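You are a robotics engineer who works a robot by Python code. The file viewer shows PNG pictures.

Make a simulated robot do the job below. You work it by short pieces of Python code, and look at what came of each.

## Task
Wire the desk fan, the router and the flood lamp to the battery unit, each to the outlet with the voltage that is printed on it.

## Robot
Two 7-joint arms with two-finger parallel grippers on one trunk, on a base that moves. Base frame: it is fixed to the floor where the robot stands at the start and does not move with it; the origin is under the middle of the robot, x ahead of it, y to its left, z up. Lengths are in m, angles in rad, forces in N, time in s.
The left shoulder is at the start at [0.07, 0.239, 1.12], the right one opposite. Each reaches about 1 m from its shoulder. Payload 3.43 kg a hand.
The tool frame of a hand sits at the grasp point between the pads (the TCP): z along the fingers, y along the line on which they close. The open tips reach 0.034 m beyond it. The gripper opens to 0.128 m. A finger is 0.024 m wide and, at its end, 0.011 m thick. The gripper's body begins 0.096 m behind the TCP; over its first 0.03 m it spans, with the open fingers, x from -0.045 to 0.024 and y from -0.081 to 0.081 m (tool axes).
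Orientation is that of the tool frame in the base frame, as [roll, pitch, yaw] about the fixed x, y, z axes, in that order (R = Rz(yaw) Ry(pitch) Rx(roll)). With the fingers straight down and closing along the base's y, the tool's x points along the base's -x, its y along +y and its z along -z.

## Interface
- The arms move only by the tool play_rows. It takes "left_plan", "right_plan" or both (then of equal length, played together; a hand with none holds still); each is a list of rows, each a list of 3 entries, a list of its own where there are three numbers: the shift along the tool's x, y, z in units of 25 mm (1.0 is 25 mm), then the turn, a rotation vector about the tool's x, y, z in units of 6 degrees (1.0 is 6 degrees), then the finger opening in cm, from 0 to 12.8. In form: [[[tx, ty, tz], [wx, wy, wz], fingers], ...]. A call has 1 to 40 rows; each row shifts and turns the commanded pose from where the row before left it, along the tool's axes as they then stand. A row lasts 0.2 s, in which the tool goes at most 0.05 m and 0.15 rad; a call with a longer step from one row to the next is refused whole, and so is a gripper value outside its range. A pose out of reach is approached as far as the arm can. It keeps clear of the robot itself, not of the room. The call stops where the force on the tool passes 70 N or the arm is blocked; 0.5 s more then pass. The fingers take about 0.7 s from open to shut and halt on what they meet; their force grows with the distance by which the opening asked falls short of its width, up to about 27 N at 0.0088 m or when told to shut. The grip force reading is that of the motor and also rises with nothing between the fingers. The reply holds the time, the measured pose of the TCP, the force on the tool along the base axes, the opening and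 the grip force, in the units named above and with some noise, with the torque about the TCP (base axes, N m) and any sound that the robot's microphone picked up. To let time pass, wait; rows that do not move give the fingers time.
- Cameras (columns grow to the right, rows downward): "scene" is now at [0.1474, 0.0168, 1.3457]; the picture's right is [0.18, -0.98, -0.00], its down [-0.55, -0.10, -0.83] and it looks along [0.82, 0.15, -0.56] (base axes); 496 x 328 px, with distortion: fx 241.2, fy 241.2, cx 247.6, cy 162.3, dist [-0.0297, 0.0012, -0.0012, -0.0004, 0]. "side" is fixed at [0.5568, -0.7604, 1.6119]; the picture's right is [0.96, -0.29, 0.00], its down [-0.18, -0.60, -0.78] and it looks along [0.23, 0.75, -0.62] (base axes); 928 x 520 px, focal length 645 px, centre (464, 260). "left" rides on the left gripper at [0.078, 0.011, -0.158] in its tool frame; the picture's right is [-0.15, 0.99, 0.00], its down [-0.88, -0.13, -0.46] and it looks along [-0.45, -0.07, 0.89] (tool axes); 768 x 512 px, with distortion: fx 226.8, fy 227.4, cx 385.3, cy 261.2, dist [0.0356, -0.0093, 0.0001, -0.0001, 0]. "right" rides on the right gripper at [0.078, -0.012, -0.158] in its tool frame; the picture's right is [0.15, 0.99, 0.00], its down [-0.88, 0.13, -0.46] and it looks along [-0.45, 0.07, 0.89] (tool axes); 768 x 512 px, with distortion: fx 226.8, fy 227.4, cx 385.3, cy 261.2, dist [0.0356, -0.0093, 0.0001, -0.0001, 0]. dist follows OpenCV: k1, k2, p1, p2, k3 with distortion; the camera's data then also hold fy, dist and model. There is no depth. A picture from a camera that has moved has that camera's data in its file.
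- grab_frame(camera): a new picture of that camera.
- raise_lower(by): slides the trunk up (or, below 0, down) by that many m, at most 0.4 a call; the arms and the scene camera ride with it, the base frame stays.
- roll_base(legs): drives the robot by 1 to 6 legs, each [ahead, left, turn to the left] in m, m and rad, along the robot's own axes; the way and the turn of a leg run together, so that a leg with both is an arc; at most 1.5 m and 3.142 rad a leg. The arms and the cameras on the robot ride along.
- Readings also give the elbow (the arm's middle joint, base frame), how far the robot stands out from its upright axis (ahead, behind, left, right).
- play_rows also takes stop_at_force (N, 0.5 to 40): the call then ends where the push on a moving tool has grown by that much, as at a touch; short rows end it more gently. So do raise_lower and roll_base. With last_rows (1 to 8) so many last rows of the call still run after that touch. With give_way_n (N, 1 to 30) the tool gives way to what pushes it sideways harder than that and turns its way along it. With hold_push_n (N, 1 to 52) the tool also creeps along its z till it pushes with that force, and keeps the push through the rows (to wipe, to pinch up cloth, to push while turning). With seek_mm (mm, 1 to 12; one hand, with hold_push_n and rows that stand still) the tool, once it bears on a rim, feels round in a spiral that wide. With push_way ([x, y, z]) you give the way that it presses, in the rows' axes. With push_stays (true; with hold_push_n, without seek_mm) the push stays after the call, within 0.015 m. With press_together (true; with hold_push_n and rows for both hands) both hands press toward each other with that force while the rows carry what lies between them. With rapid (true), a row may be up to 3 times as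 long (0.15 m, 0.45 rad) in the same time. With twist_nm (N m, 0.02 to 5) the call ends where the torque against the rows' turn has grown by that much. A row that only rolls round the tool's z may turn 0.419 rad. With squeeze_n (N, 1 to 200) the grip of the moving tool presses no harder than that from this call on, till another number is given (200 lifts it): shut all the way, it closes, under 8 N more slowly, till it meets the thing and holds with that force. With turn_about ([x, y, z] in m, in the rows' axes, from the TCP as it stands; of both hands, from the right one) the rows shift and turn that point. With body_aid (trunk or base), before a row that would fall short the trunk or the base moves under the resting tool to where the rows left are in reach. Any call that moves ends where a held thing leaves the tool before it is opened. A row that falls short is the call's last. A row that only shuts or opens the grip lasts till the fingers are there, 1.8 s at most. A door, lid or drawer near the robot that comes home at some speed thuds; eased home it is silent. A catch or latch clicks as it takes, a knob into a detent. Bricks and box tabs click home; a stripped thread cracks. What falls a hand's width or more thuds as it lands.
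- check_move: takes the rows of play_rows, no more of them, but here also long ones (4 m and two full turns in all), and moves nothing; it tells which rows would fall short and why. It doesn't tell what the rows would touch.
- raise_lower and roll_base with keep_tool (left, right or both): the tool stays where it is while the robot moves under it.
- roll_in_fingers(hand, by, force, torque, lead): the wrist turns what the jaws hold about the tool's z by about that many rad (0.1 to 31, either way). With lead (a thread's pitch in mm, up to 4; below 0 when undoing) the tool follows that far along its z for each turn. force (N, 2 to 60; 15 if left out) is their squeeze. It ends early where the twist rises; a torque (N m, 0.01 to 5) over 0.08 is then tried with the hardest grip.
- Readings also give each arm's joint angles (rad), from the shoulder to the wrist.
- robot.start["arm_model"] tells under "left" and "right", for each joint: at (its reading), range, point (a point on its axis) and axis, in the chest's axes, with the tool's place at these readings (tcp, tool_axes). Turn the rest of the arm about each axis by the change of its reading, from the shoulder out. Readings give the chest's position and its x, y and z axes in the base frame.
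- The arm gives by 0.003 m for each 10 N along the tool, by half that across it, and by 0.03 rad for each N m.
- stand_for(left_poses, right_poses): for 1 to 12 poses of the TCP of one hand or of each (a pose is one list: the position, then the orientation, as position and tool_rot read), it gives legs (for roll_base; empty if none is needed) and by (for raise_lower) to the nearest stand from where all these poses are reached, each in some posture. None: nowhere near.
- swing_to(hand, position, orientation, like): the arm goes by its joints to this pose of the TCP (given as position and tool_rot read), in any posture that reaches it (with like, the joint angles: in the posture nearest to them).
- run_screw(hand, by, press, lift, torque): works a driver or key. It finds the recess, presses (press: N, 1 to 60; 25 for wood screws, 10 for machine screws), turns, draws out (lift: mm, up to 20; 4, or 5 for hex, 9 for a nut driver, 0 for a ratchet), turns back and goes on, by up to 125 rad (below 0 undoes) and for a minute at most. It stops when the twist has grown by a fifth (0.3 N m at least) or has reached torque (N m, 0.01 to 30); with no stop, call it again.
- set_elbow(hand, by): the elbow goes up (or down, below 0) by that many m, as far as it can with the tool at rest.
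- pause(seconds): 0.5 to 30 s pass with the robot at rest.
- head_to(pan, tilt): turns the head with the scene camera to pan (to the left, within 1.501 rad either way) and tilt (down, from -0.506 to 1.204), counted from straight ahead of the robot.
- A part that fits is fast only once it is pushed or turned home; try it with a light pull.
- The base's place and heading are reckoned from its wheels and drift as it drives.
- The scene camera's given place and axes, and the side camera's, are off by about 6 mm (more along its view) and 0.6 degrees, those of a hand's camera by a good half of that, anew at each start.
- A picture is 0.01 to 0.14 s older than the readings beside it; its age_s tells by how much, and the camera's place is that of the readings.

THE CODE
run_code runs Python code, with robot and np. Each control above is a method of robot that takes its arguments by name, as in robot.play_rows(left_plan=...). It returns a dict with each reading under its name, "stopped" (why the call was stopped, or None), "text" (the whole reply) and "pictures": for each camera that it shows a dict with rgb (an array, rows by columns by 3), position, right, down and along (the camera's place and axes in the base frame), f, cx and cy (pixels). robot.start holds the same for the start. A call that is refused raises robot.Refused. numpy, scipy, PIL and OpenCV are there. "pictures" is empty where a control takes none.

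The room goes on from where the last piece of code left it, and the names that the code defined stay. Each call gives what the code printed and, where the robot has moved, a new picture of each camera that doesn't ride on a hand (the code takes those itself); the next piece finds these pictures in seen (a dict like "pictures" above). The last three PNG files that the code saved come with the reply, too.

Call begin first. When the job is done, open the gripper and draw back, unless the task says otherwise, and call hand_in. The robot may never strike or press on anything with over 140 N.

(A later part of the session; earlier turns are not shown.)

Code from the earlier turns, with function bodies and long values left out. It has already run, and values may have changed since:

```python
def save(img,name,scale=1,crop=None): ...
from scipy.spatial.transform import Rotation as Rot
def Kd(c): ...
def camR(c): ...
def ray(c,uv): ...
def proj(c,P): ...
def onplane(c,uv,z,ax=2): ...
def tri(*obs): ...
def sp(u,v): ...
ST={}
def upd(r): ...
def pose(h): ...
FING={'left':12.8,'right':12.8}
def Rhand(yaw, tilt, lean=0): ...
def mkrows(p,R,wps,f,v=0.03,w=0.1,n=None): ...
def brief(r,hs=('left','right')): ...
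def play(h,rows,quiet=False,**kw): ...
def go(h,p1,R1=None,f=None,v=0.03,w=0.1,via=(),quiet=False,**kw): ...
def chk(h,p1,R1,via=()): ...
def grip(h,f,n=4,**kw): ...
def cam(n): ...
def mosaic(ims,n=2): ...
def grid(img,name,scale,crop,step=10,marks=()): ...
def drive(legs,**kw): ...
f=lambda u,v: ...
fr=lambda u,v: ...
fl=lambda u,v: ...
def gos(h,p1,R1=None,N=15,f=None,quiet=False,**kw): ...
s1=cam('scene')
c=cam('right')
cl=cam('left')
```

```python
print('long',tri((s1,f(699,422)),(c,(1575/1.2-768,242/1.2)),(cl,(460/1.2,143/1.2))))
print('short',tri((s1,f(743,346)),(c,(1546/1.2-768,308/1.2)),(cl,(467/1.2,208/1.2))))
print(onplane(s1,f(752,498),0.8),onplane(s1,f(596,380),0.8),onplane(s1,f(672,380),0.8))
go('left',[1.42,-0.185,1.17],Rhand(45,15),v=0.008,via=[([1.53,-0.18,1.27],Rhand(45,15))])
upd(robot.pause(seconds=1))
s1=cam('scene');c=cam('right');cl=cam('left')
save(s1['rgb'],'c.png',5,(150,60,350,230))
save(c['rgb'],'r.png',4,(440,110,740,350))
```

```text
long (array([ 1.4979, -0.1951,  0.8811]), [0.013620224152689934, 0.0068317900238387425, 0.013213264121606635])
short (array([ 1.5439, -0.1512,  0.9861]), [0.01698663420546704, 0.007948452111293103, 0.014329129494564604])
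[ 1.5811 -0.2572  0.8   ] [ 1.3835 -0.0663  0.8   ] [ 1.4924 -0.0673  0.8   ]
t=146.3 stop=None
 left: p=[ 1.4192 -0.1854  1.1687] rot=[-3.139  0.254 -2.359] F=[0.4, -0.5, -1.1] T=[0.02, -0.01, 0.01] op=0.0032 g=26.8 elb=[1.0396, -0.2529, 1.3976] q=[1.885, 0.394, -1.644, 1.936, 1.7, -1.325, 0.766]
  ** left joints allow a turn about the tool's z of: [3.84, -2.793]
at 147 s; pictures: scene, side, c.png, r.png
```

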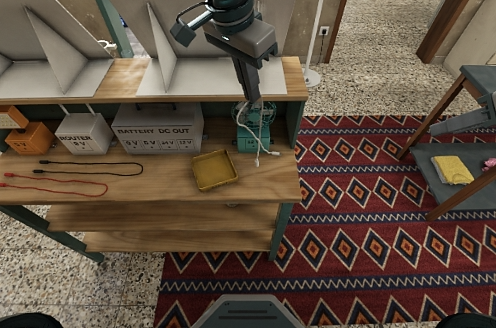

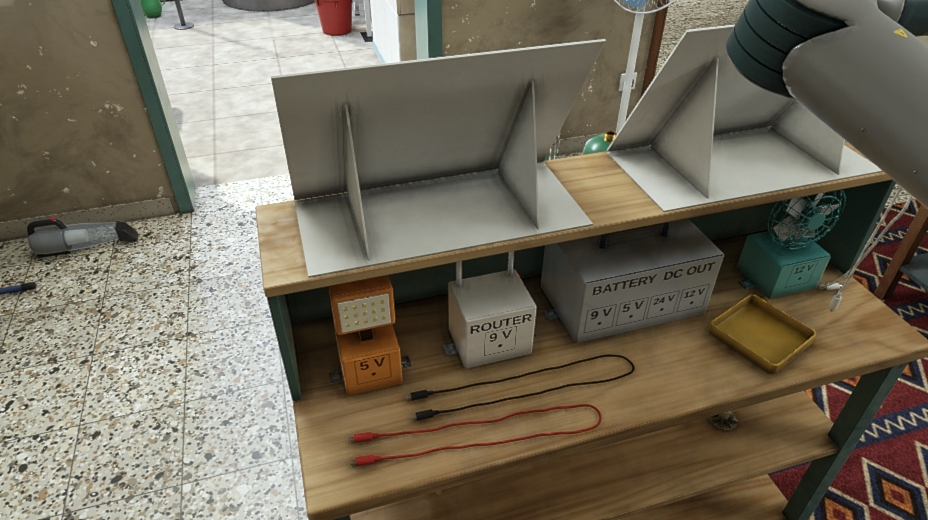

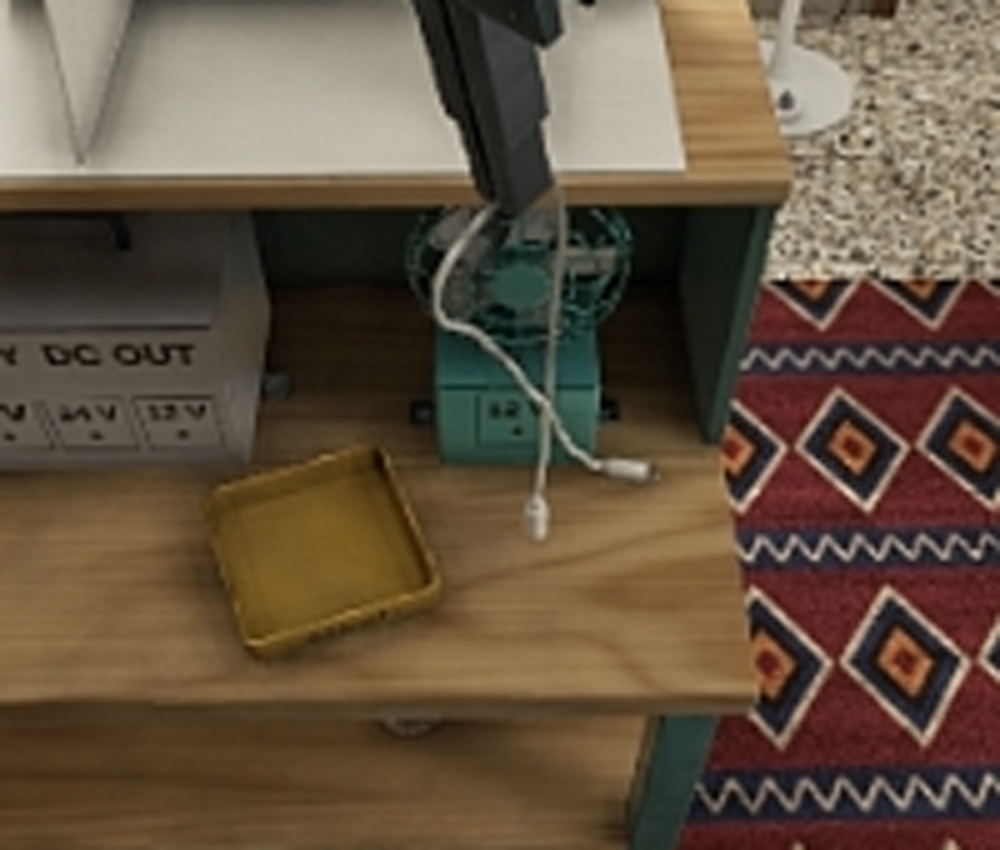

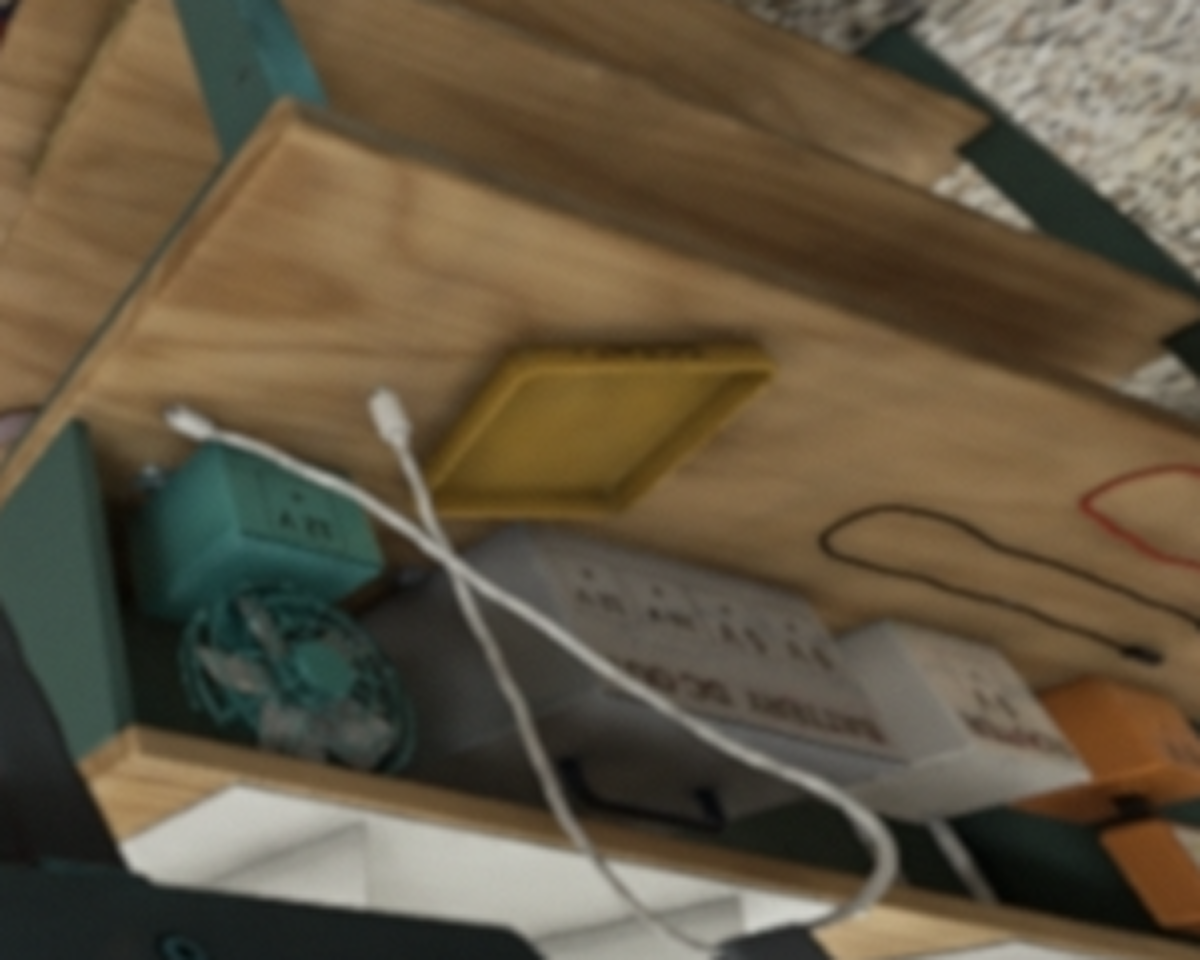

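```python
go('left',[1.50,-0.21,1.262],Rhand(45,15),v=0.006)
upd(robot.pause(seconds=3))
s1=cam('scene');c=cam('right');cl=cam('left')
save(s1['rgb'],'c.png',5,(150,60,350,230))
save(c['rgb'],'r.png',4,(440,110,740,350))
```

```text
t=154.4 stop=None
 left: p=[ 1.4985 -0.2086  1.2626] rot=[-3.14   0.265 -2.36 ] F=[0.0, -0.4, 0.4] T=[-0.02, 0.02, -0.01] op=0.0032 g=27.4 elb=[1.117, -0.2562, 1.4558] q=[2.014, 0.213, -1.541, 1.77, 1.847, -1.414, 0.803]
  ** left joints allow a turn about the tool's z of: [3.84, -2.793]
at 157 s; pictures: scene, side, c.png, r.png
```

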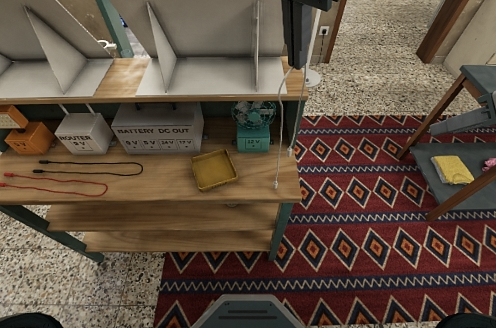

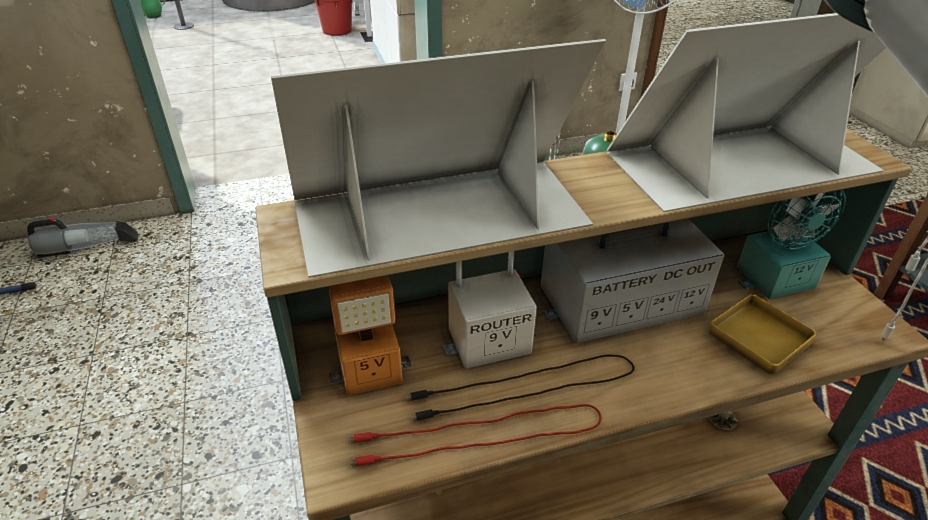

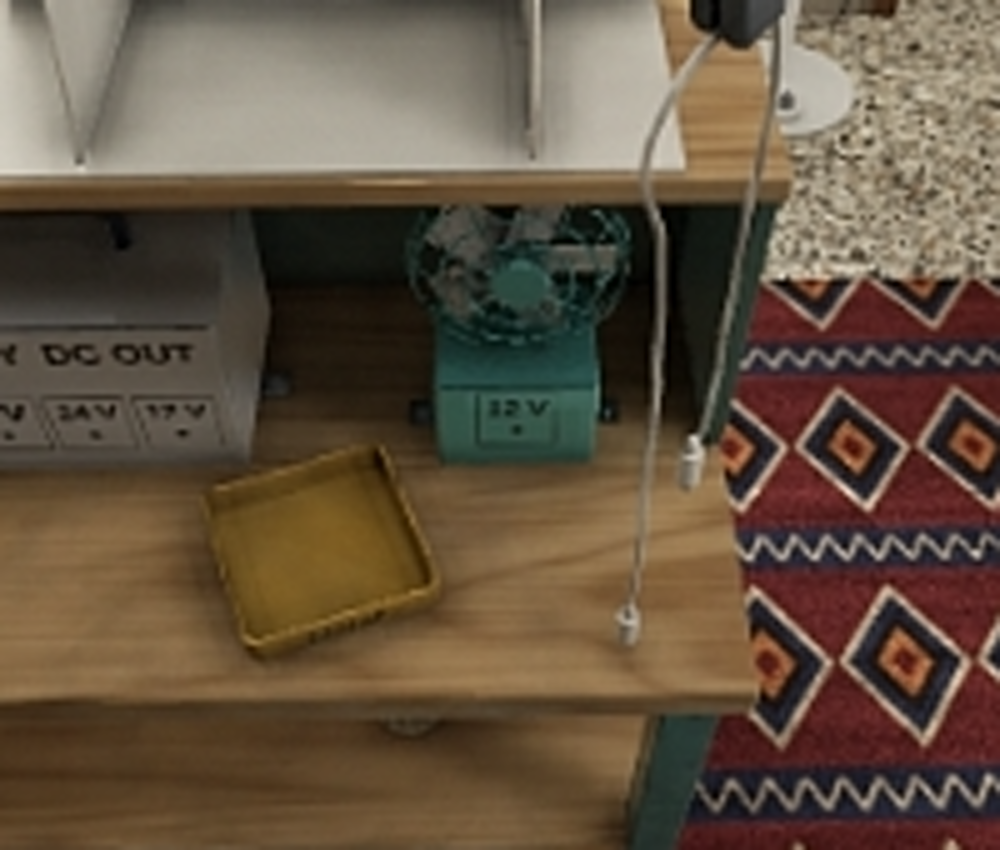

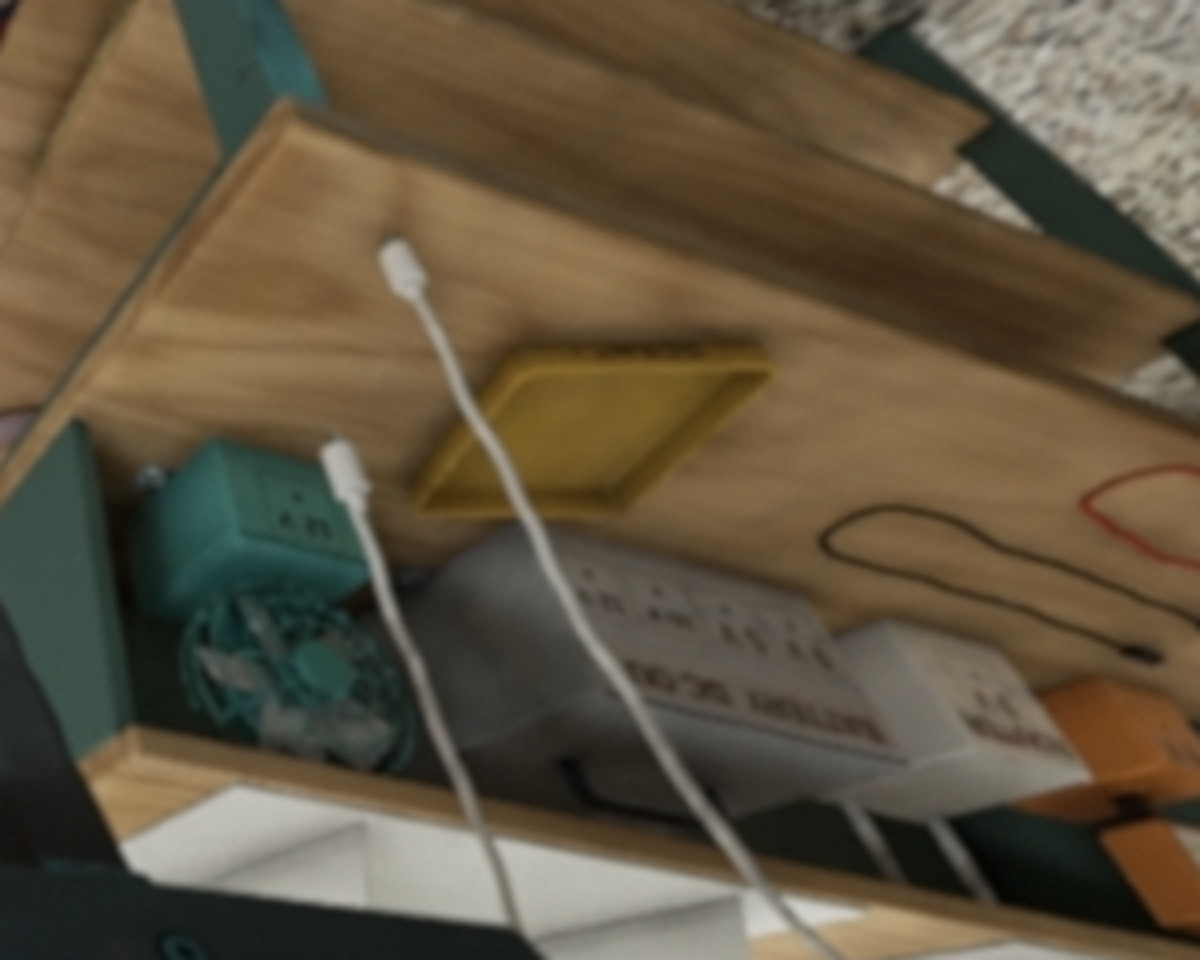

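```python
go('left',[1.40,-0.20,1.20],Rhand(45,15),v=0.005,via=[([1.53,-0.205,1.262],Rhand(45,15)),([1.51,-0.205,1.243],Rhand(45,15))])
upd(robot.pause(seconds=1))
s1=cam('scene');c=cam('right');cl=cam('left')
save(s1['rgb'],'c.png',5,(150,60,350,230))
save(c['rgb'],'r.png',4,(440,110,740,350))
```

```text
t=167.5 stop=None
 left: p=[ 1.398  -0.2009  1.2016] rot=[ 3.141  0.263 -2.349] F=[-1.0, -1.2, 0.5] T=[-0.01, -0.01, 0.02] op=0.0032 g=27.2 elb=[1.0192, -0.2682, 1.4144] q=[1.936, 0.449, -1.611, 1.988, 1.751, -1.354, 0.778]
  ** left joints allow a turn about the tool's z of: [3.84, -2.967]
at 169 s; pictures: scene, side, c.png, r.png
```

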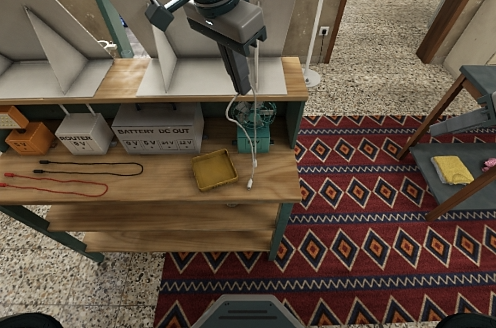

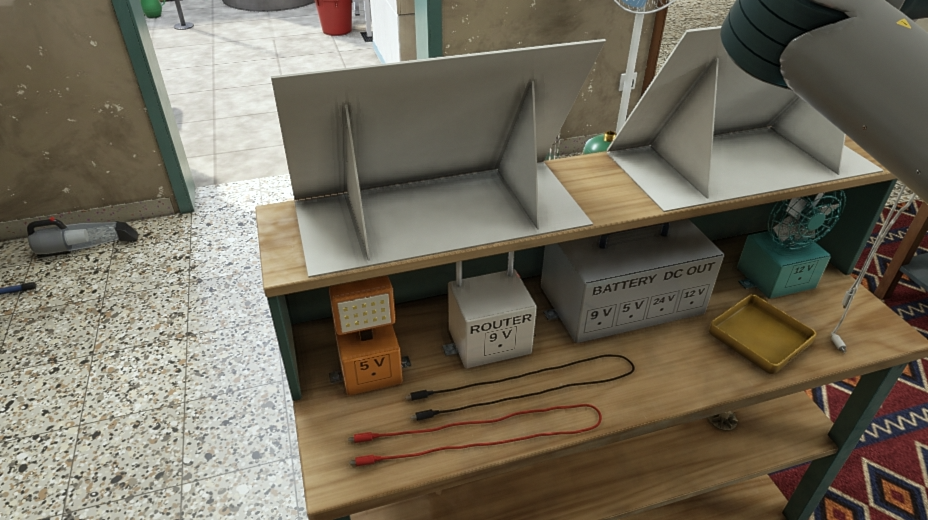

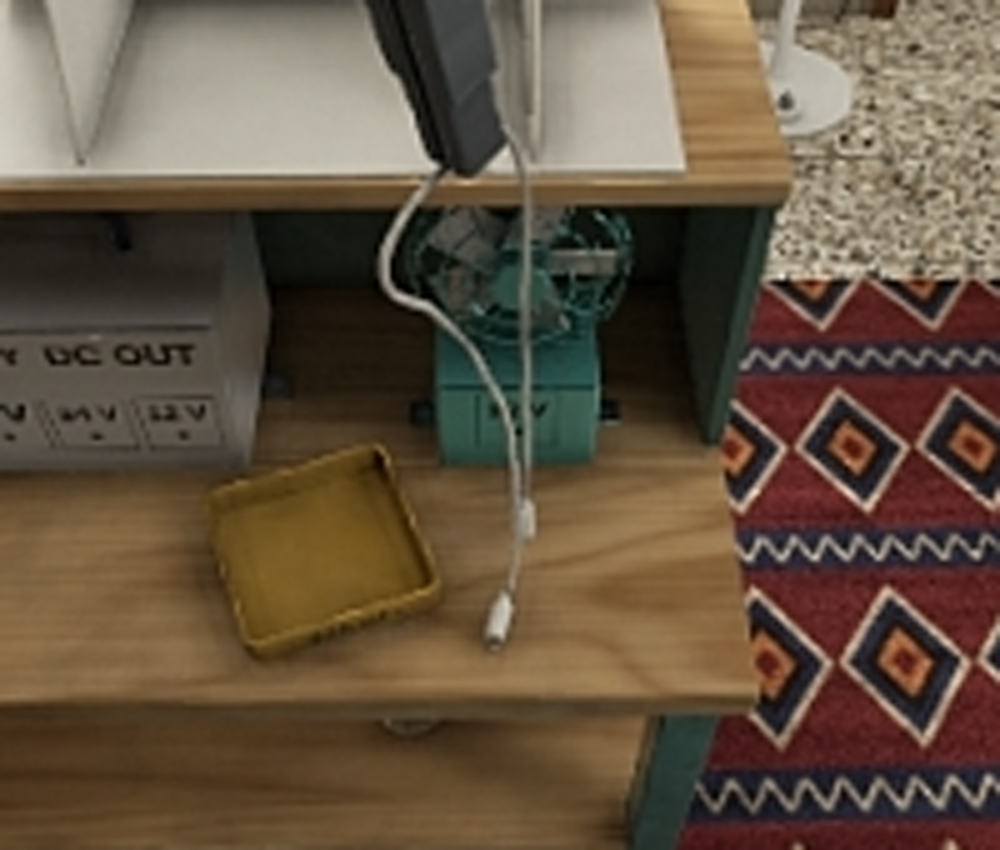

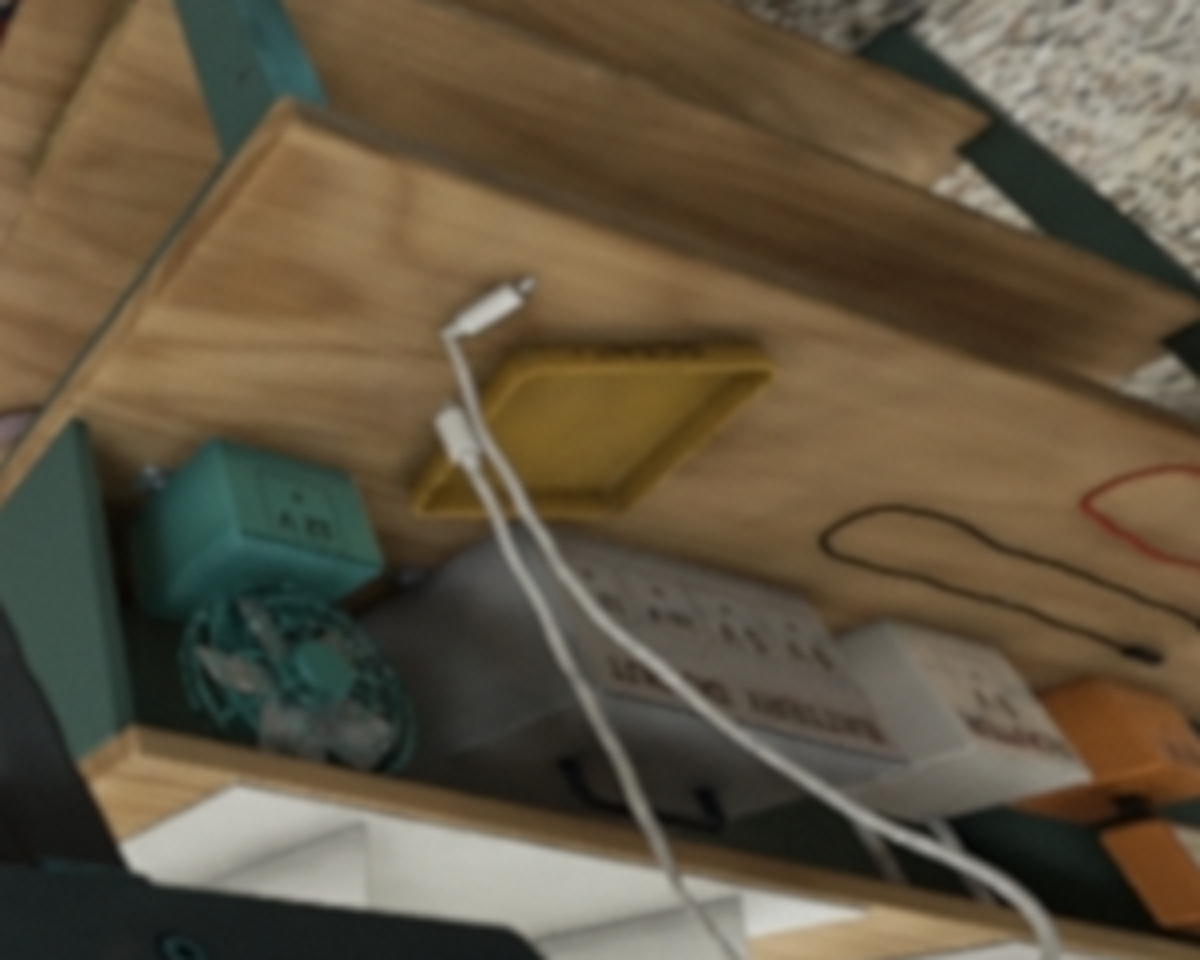

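```python
Rr=Rhand(45,15)
go('left',[1.53,-0.19,1.15],Rr,v=0.007,via=[([1.53,-0.16,1.20],Rr),([1.55,-0.18,1.19],Rr)])
s1=cam('scene');i1=grid(s1['rgb'],None,5,(190,100,330,220))
go('left',[1.41,-0.21,1.11],Rr,v=0.007)
upd(robot.pause(seconds=1))
s1=cam('scene');c=cam('right');cl=cam('left')
i2=grid(s1['rgb'],None,5,(190,100,330,220))
save(np.hstack([i1,i2]),'c.png')
save(c['rgb'],'r.png',4,(440,110,740,350))
```

```text
t=177.0 stop=None
 left: p=[ 1.53   -0.192   1.1495] rot=[-3.139  0.266 -2.358] F=[0.5, -0.5, 0.8] T=[-0.01, -0.04, -0.03] op=0.0032 g=26.7 elb=[1.1469, -0.2323, 1.3994] q=[1.871, 0.138, -1.677, 1.782, 1.663, -1.269, 0.871]
  ** left joints allow a turn about the tool's z of: [3.84, -2.094]
t=181.2 stop=None
 left: p=[ 1.4104 -0.2089  1.1099] rot=[ 3.137  0.262 -2.358] F=[-0.4, -0.2, -1.0] T=[-0.02, 0.01, 0.02] op=0.0032 g=26.7 elb=[1.0327, -0.2516, 1.376] q=[1.841, 0.41, -1.738, 2.063, 1.573, -1.236, 0.883]
  ** left joints allow a turn about the tool's z of: [3.84, -2.094]
at 182 s; pictures: scene, side, c.png, r.png
```

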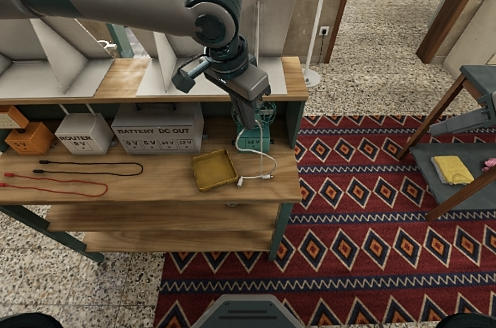

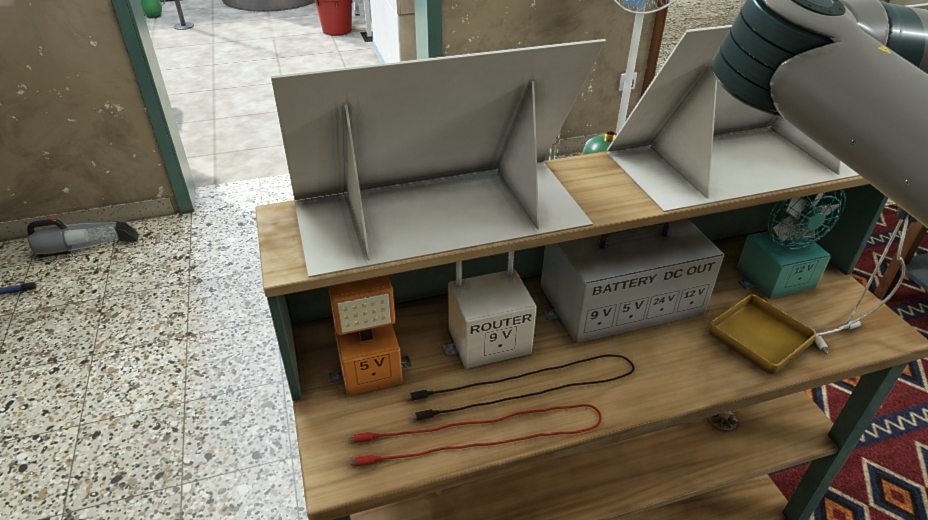

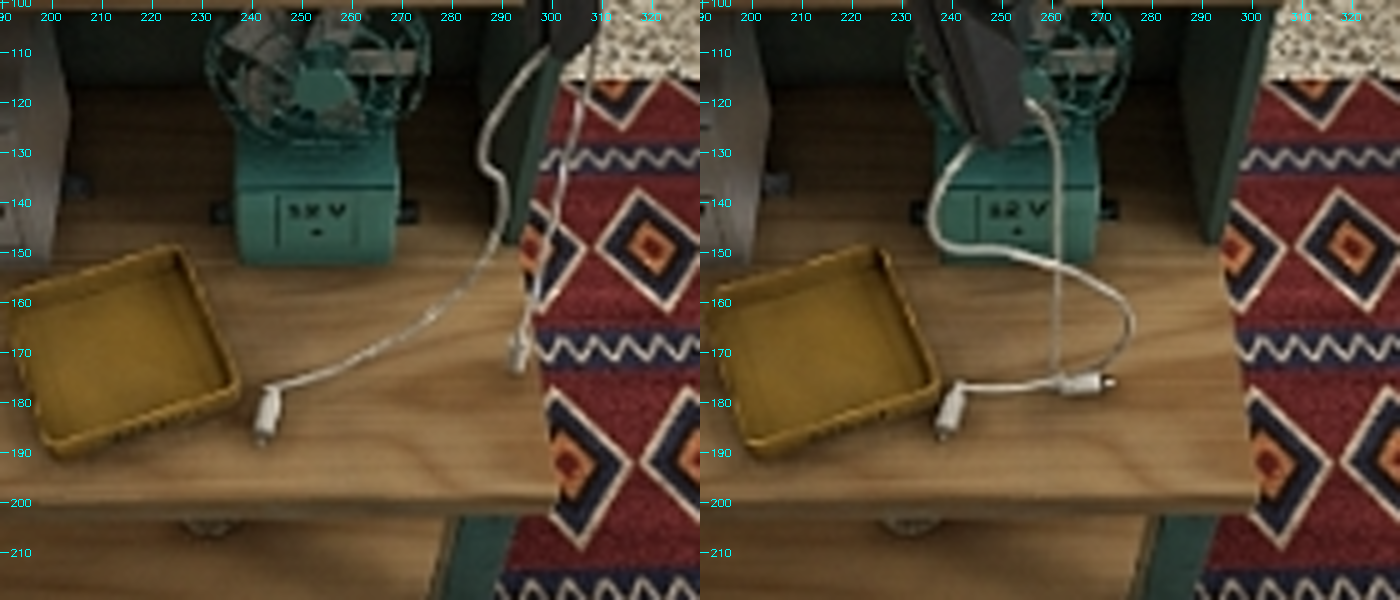

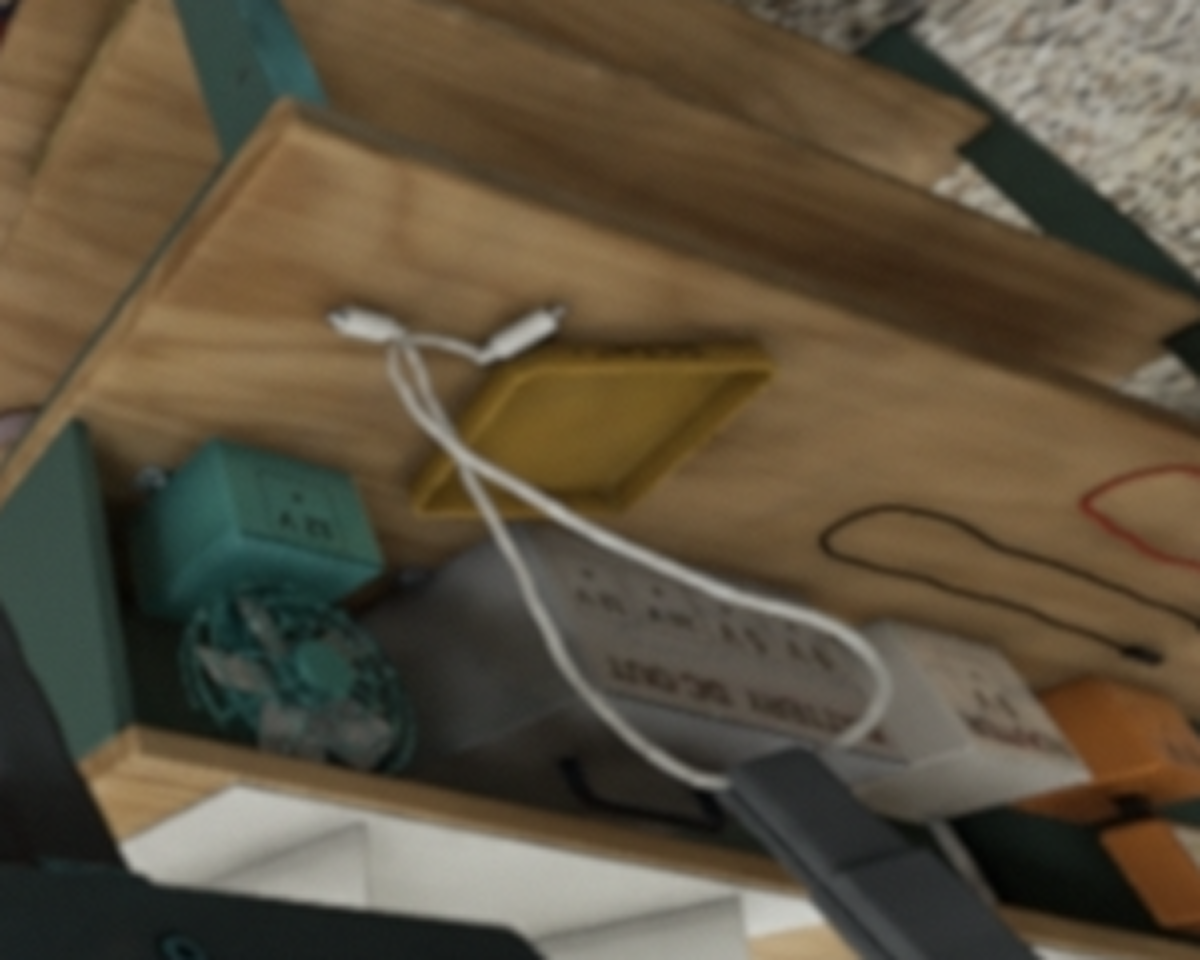

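```python
ims=[]
for p in ([1.30,-0.20,1.06],[1.20,-0.19,0.98],[1.14,-0.18,0.90]):
    go('left',p,Rr,v=0.008,quiet=True)
    s1=cam('scene');ims.append(grid(s1['rgb'],None,4,(110,100,330,220)))
c=cam('right')
save(mosaic(ims),'c.png')
save(c['rgb'],'r.png',4,(440,110,740,350))
```

```text
at 194 s; pictures: scene, side, c.png, r.png
```

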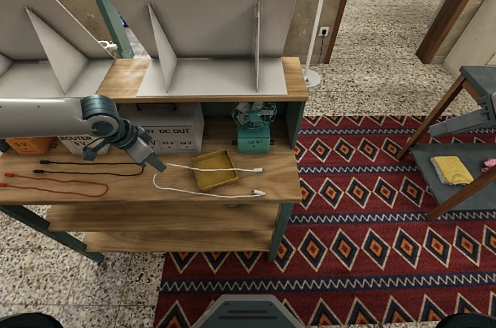

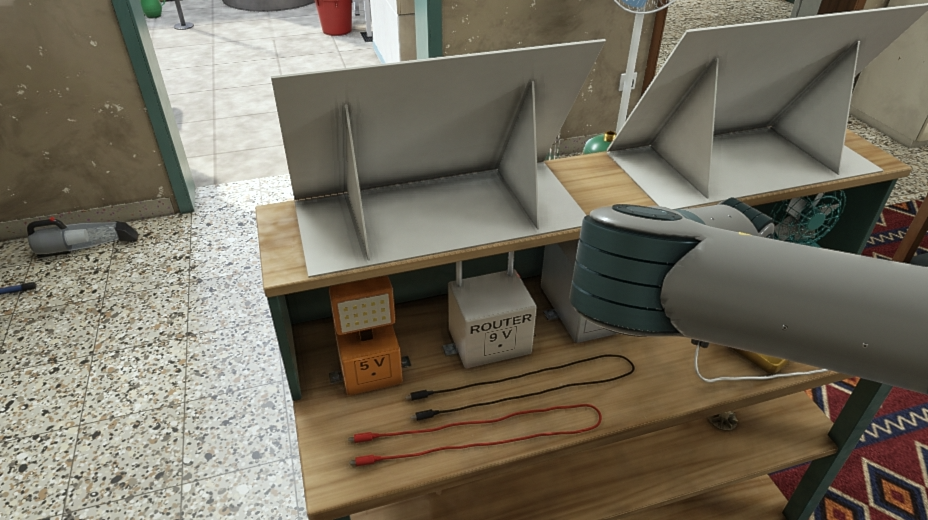

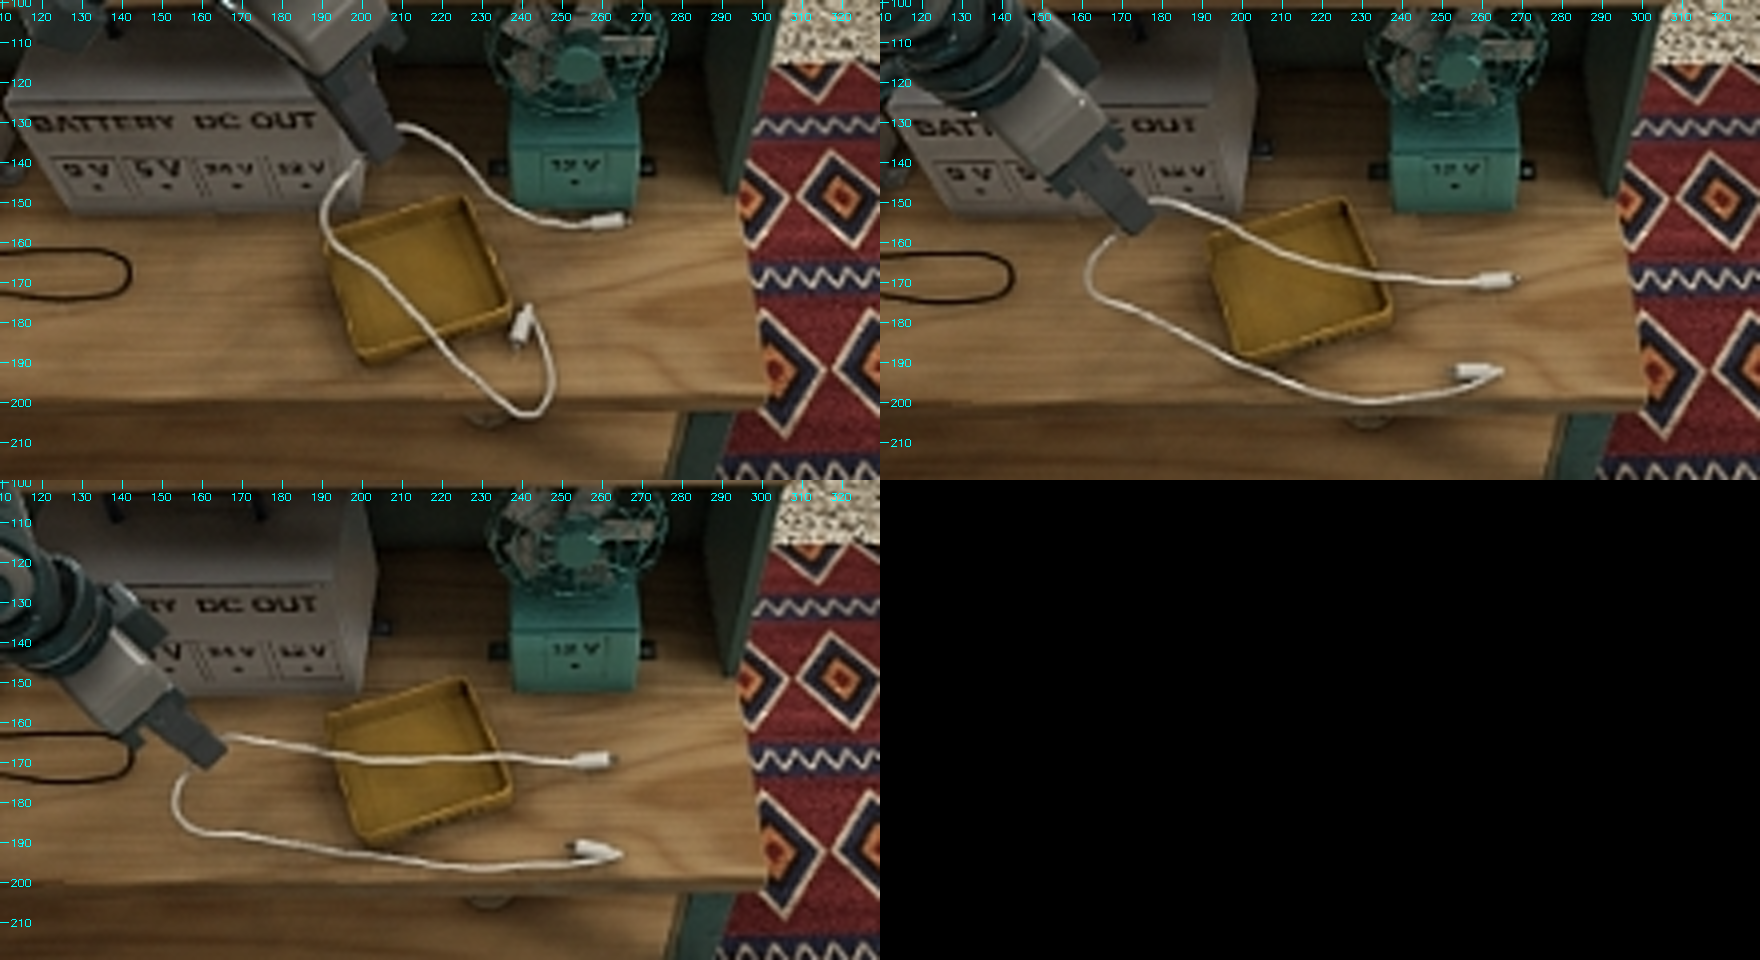

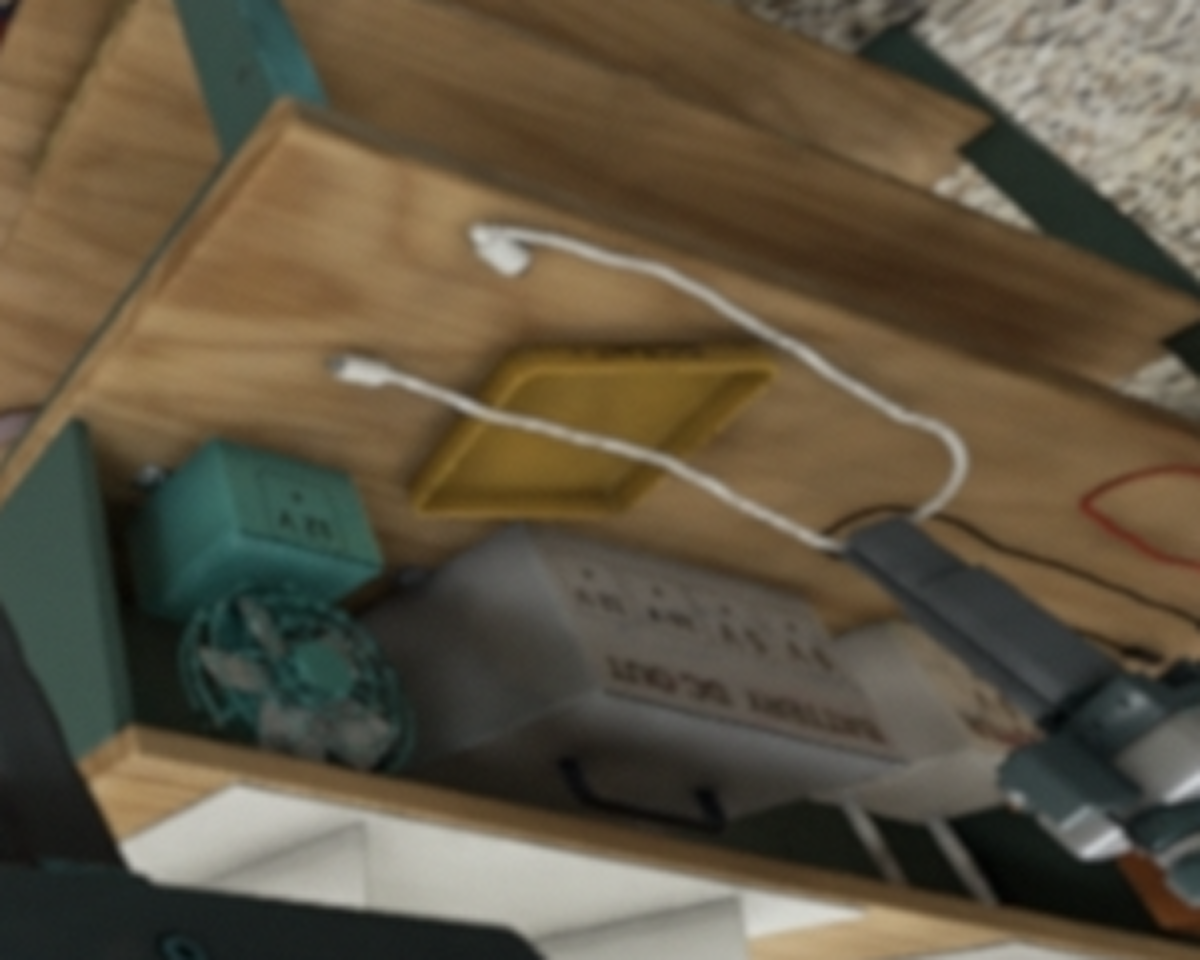

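```python
Rr=Rhand(52,15)
go('left',[1.135,-0.165,0.85],Rr,v=0.008,quiet=True)
go('left',[1.135,-0.165,0.838],Rr,v=0.003,stop_at_force=4)
grip('left',1.6,n=5)
s1=cam('scene');i1=grid(s1['rgb'],None,4,(110,100,330,220))
go('left',[1.12,-0.20,0.95],Rr,v=0.015)
s1=cam('scene');i2=grid(s1['rgb'],None,4,(110,100,330,220))
save(mosaic([i1,i2]),'c.png')
```

```text
t=196.9 stop=None
 left: p=[ 1.1323 -0.1663  0.8404] rot=[-3.14   0.261 -2.228] F=[-0.3, -0.5, -0.2] T=[-0.01, 0.01, -0.01] op=0.0032 g=26.7 elb=[0.8484, -0.3648, 1.219] q=[1.41, 0.929, -1.981, 1.913, 1.155, -0.876, 0.49]
  ** left joints allow a turn about the tool's z of: [3.84, -2.618]
  !! off by 3.8 mm 0.3 deg
t=198.2 stop=None
 left: p=[ 1.1333 -0.1669  0.8391] rot=[-3.14   0.263 -2.228] F=[-0.2, 0.2, 0.0] T=[-0.03, 0.01, 0.01] op=0.0164 g=0.1 elb=[0.8495, -0.3643, 1.2171] q=[1.407, 0.929, -1.979, 1.913, 1.148, -0.874, 0.496]
  ** left joints allow a turn about the tool's z of: [3.84, -2.618]
t=200.3 stop=None
 left: p=[ 1.119  -0.1978  0.951 ] rot=[ 3.138  0.265 -2.237] F=[0.6, -0.3, 1.4] T=[0.01, -0.01, 0.0] op=0.0164 g=0.1 elb=[0.8134, -0.4058, 1.2747] q=[1.613, 1.066, -1.955, 2.126, 1.286, -1.033, 0.471]
  ** left joints allow a turn about the tool's z of: [3.665, -2.443]
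at 200 s; pictures: scene, side, c.png
```

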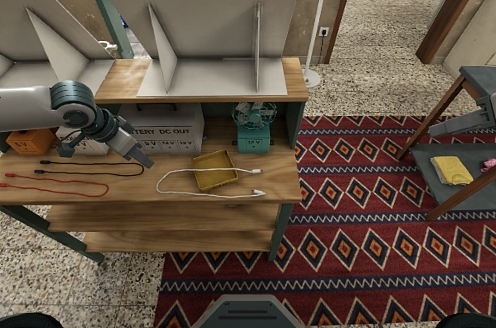

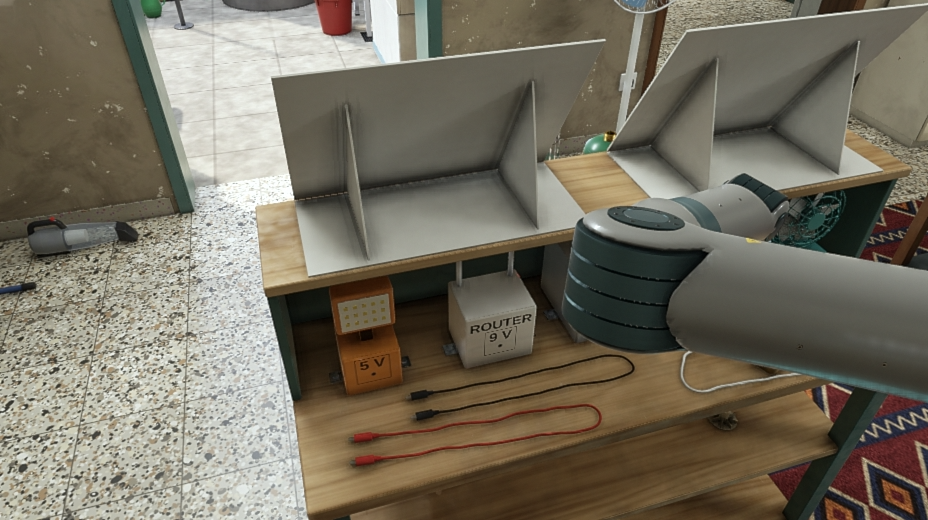

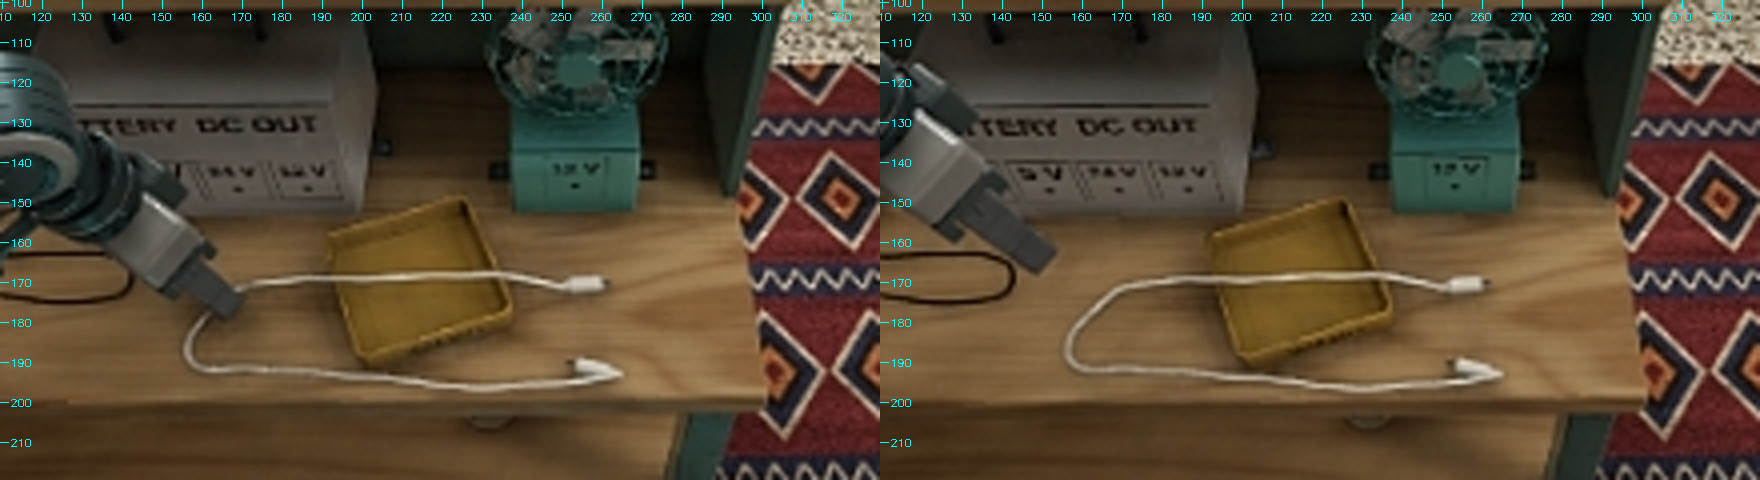

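```python
for i in range(3):
    c=cam('left'); print(c['position'],c['right'],c['along'])
for i in range(3):
    r=upd(robot.pause(seconds=0.5)); c=cam('left'); p,R=pose('left'); print(p,ST['left_tool_rot'],c['position'],c['along'],R.T@(c['position']-p))
AM=robot.start['arm_model']
def fk(h,q,chest=None):
    m=AM[h]; 
    if chest is None: chest=(np.array(ST['chest position']),np.array(ST['chest axes']).T)
    R=chest[1].copy(); t=chest[0].copy(); pts=[];axs=[]
    for i in range(7):
        a=np.array(m['axis'][i]);a/=np.linalg.norm(a);p=np.array(m['point'][i])
        pts.append(R@p+t);axs.append(R@a)
        Ri=Rot.from_rotvec(a*(q[i]-m['at'][i])).as_matrix()
        t=t+R@(p-Ri@p); R=R@Ri
    T=np.array(m['tool_axes']).T; U,_,Vt=np.linalg.svd(T)
    return R@np.array(m['tcp'])+t,R@(U@Vt),np.array(pts),np.array(axs)
for h in('left','right'):
    p,R,pts,_=fk(h,ST[h+'_joint angles']); p0,R0_=pose(h); print(h,p-p0,Rot.from_matrix(R.T@R0_).as_rotvec(),pts[3],ST[h+'_elbow'])
print(ST['chest position'],ST['chest axes'],ST['trunk travel left (down, up)'])
```

```text
[ 1.0356 -0.2813  1.0836] [-0.6904  0.7223  0.041 ] [ 0.4644  0.4859 -0.7405]
[ 1.0356 -0.2813  1.0836] [-0.6904  0.7223  0.041 ] [ 0.4644  0.4859 -0.7405]
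[ 1.0356 -0.2813  1.0836] [-0.6904  0.7223  0.041 ] [ 0.4644  0.4859 -0.7405]
[ 1.1191 -0.1975  0.951 ] [3.14, 0.265, -2.237] [ 1.0357 -0.2808  1.0836] [ 0.4646  0.4851 -0.7409] [ 0.0782  0.0143 -0.1586]
[ 1.1191 -0.1974  0.9509] [3.14, 0.265, -2.237] [ 1.0372 -0.282   1.0838] [ 0.4644  0.4851 -0.7409] [ 0.0782  0.0124 -0.1589]
[ 1.1192 -0.1974  0.9508] [3.14, 0.265, -2.237] [ 1.0372 -0.282   1.0837] [ 0.4645  0.485  -0.7409] [ 0.0783  0.0124 -0.1589]
left [ 0.0004 -0.0032  0.0022] [ 0.0022  0.0047 -0.0023] [ 0.8133 -0.4291  1.2834] [0.8123, -0.4028, 1.2766]
right [ 0.0005 -0.0038  0.0035] [-0.0013  0.0066  0.0007] [ 2.0786 -0.6313  1.2956] [2.0795, -0.6073, 1.2886]
[1.4111, -0.7327, 1.2794] [[0.0069, 0.9999, 0.0154], [-1.0, 0.0069, 0.0004], [0.0003, -0.0154, 0.9999]] [-0.756, 0.184]
at 202 s; pictures: scene, side
```

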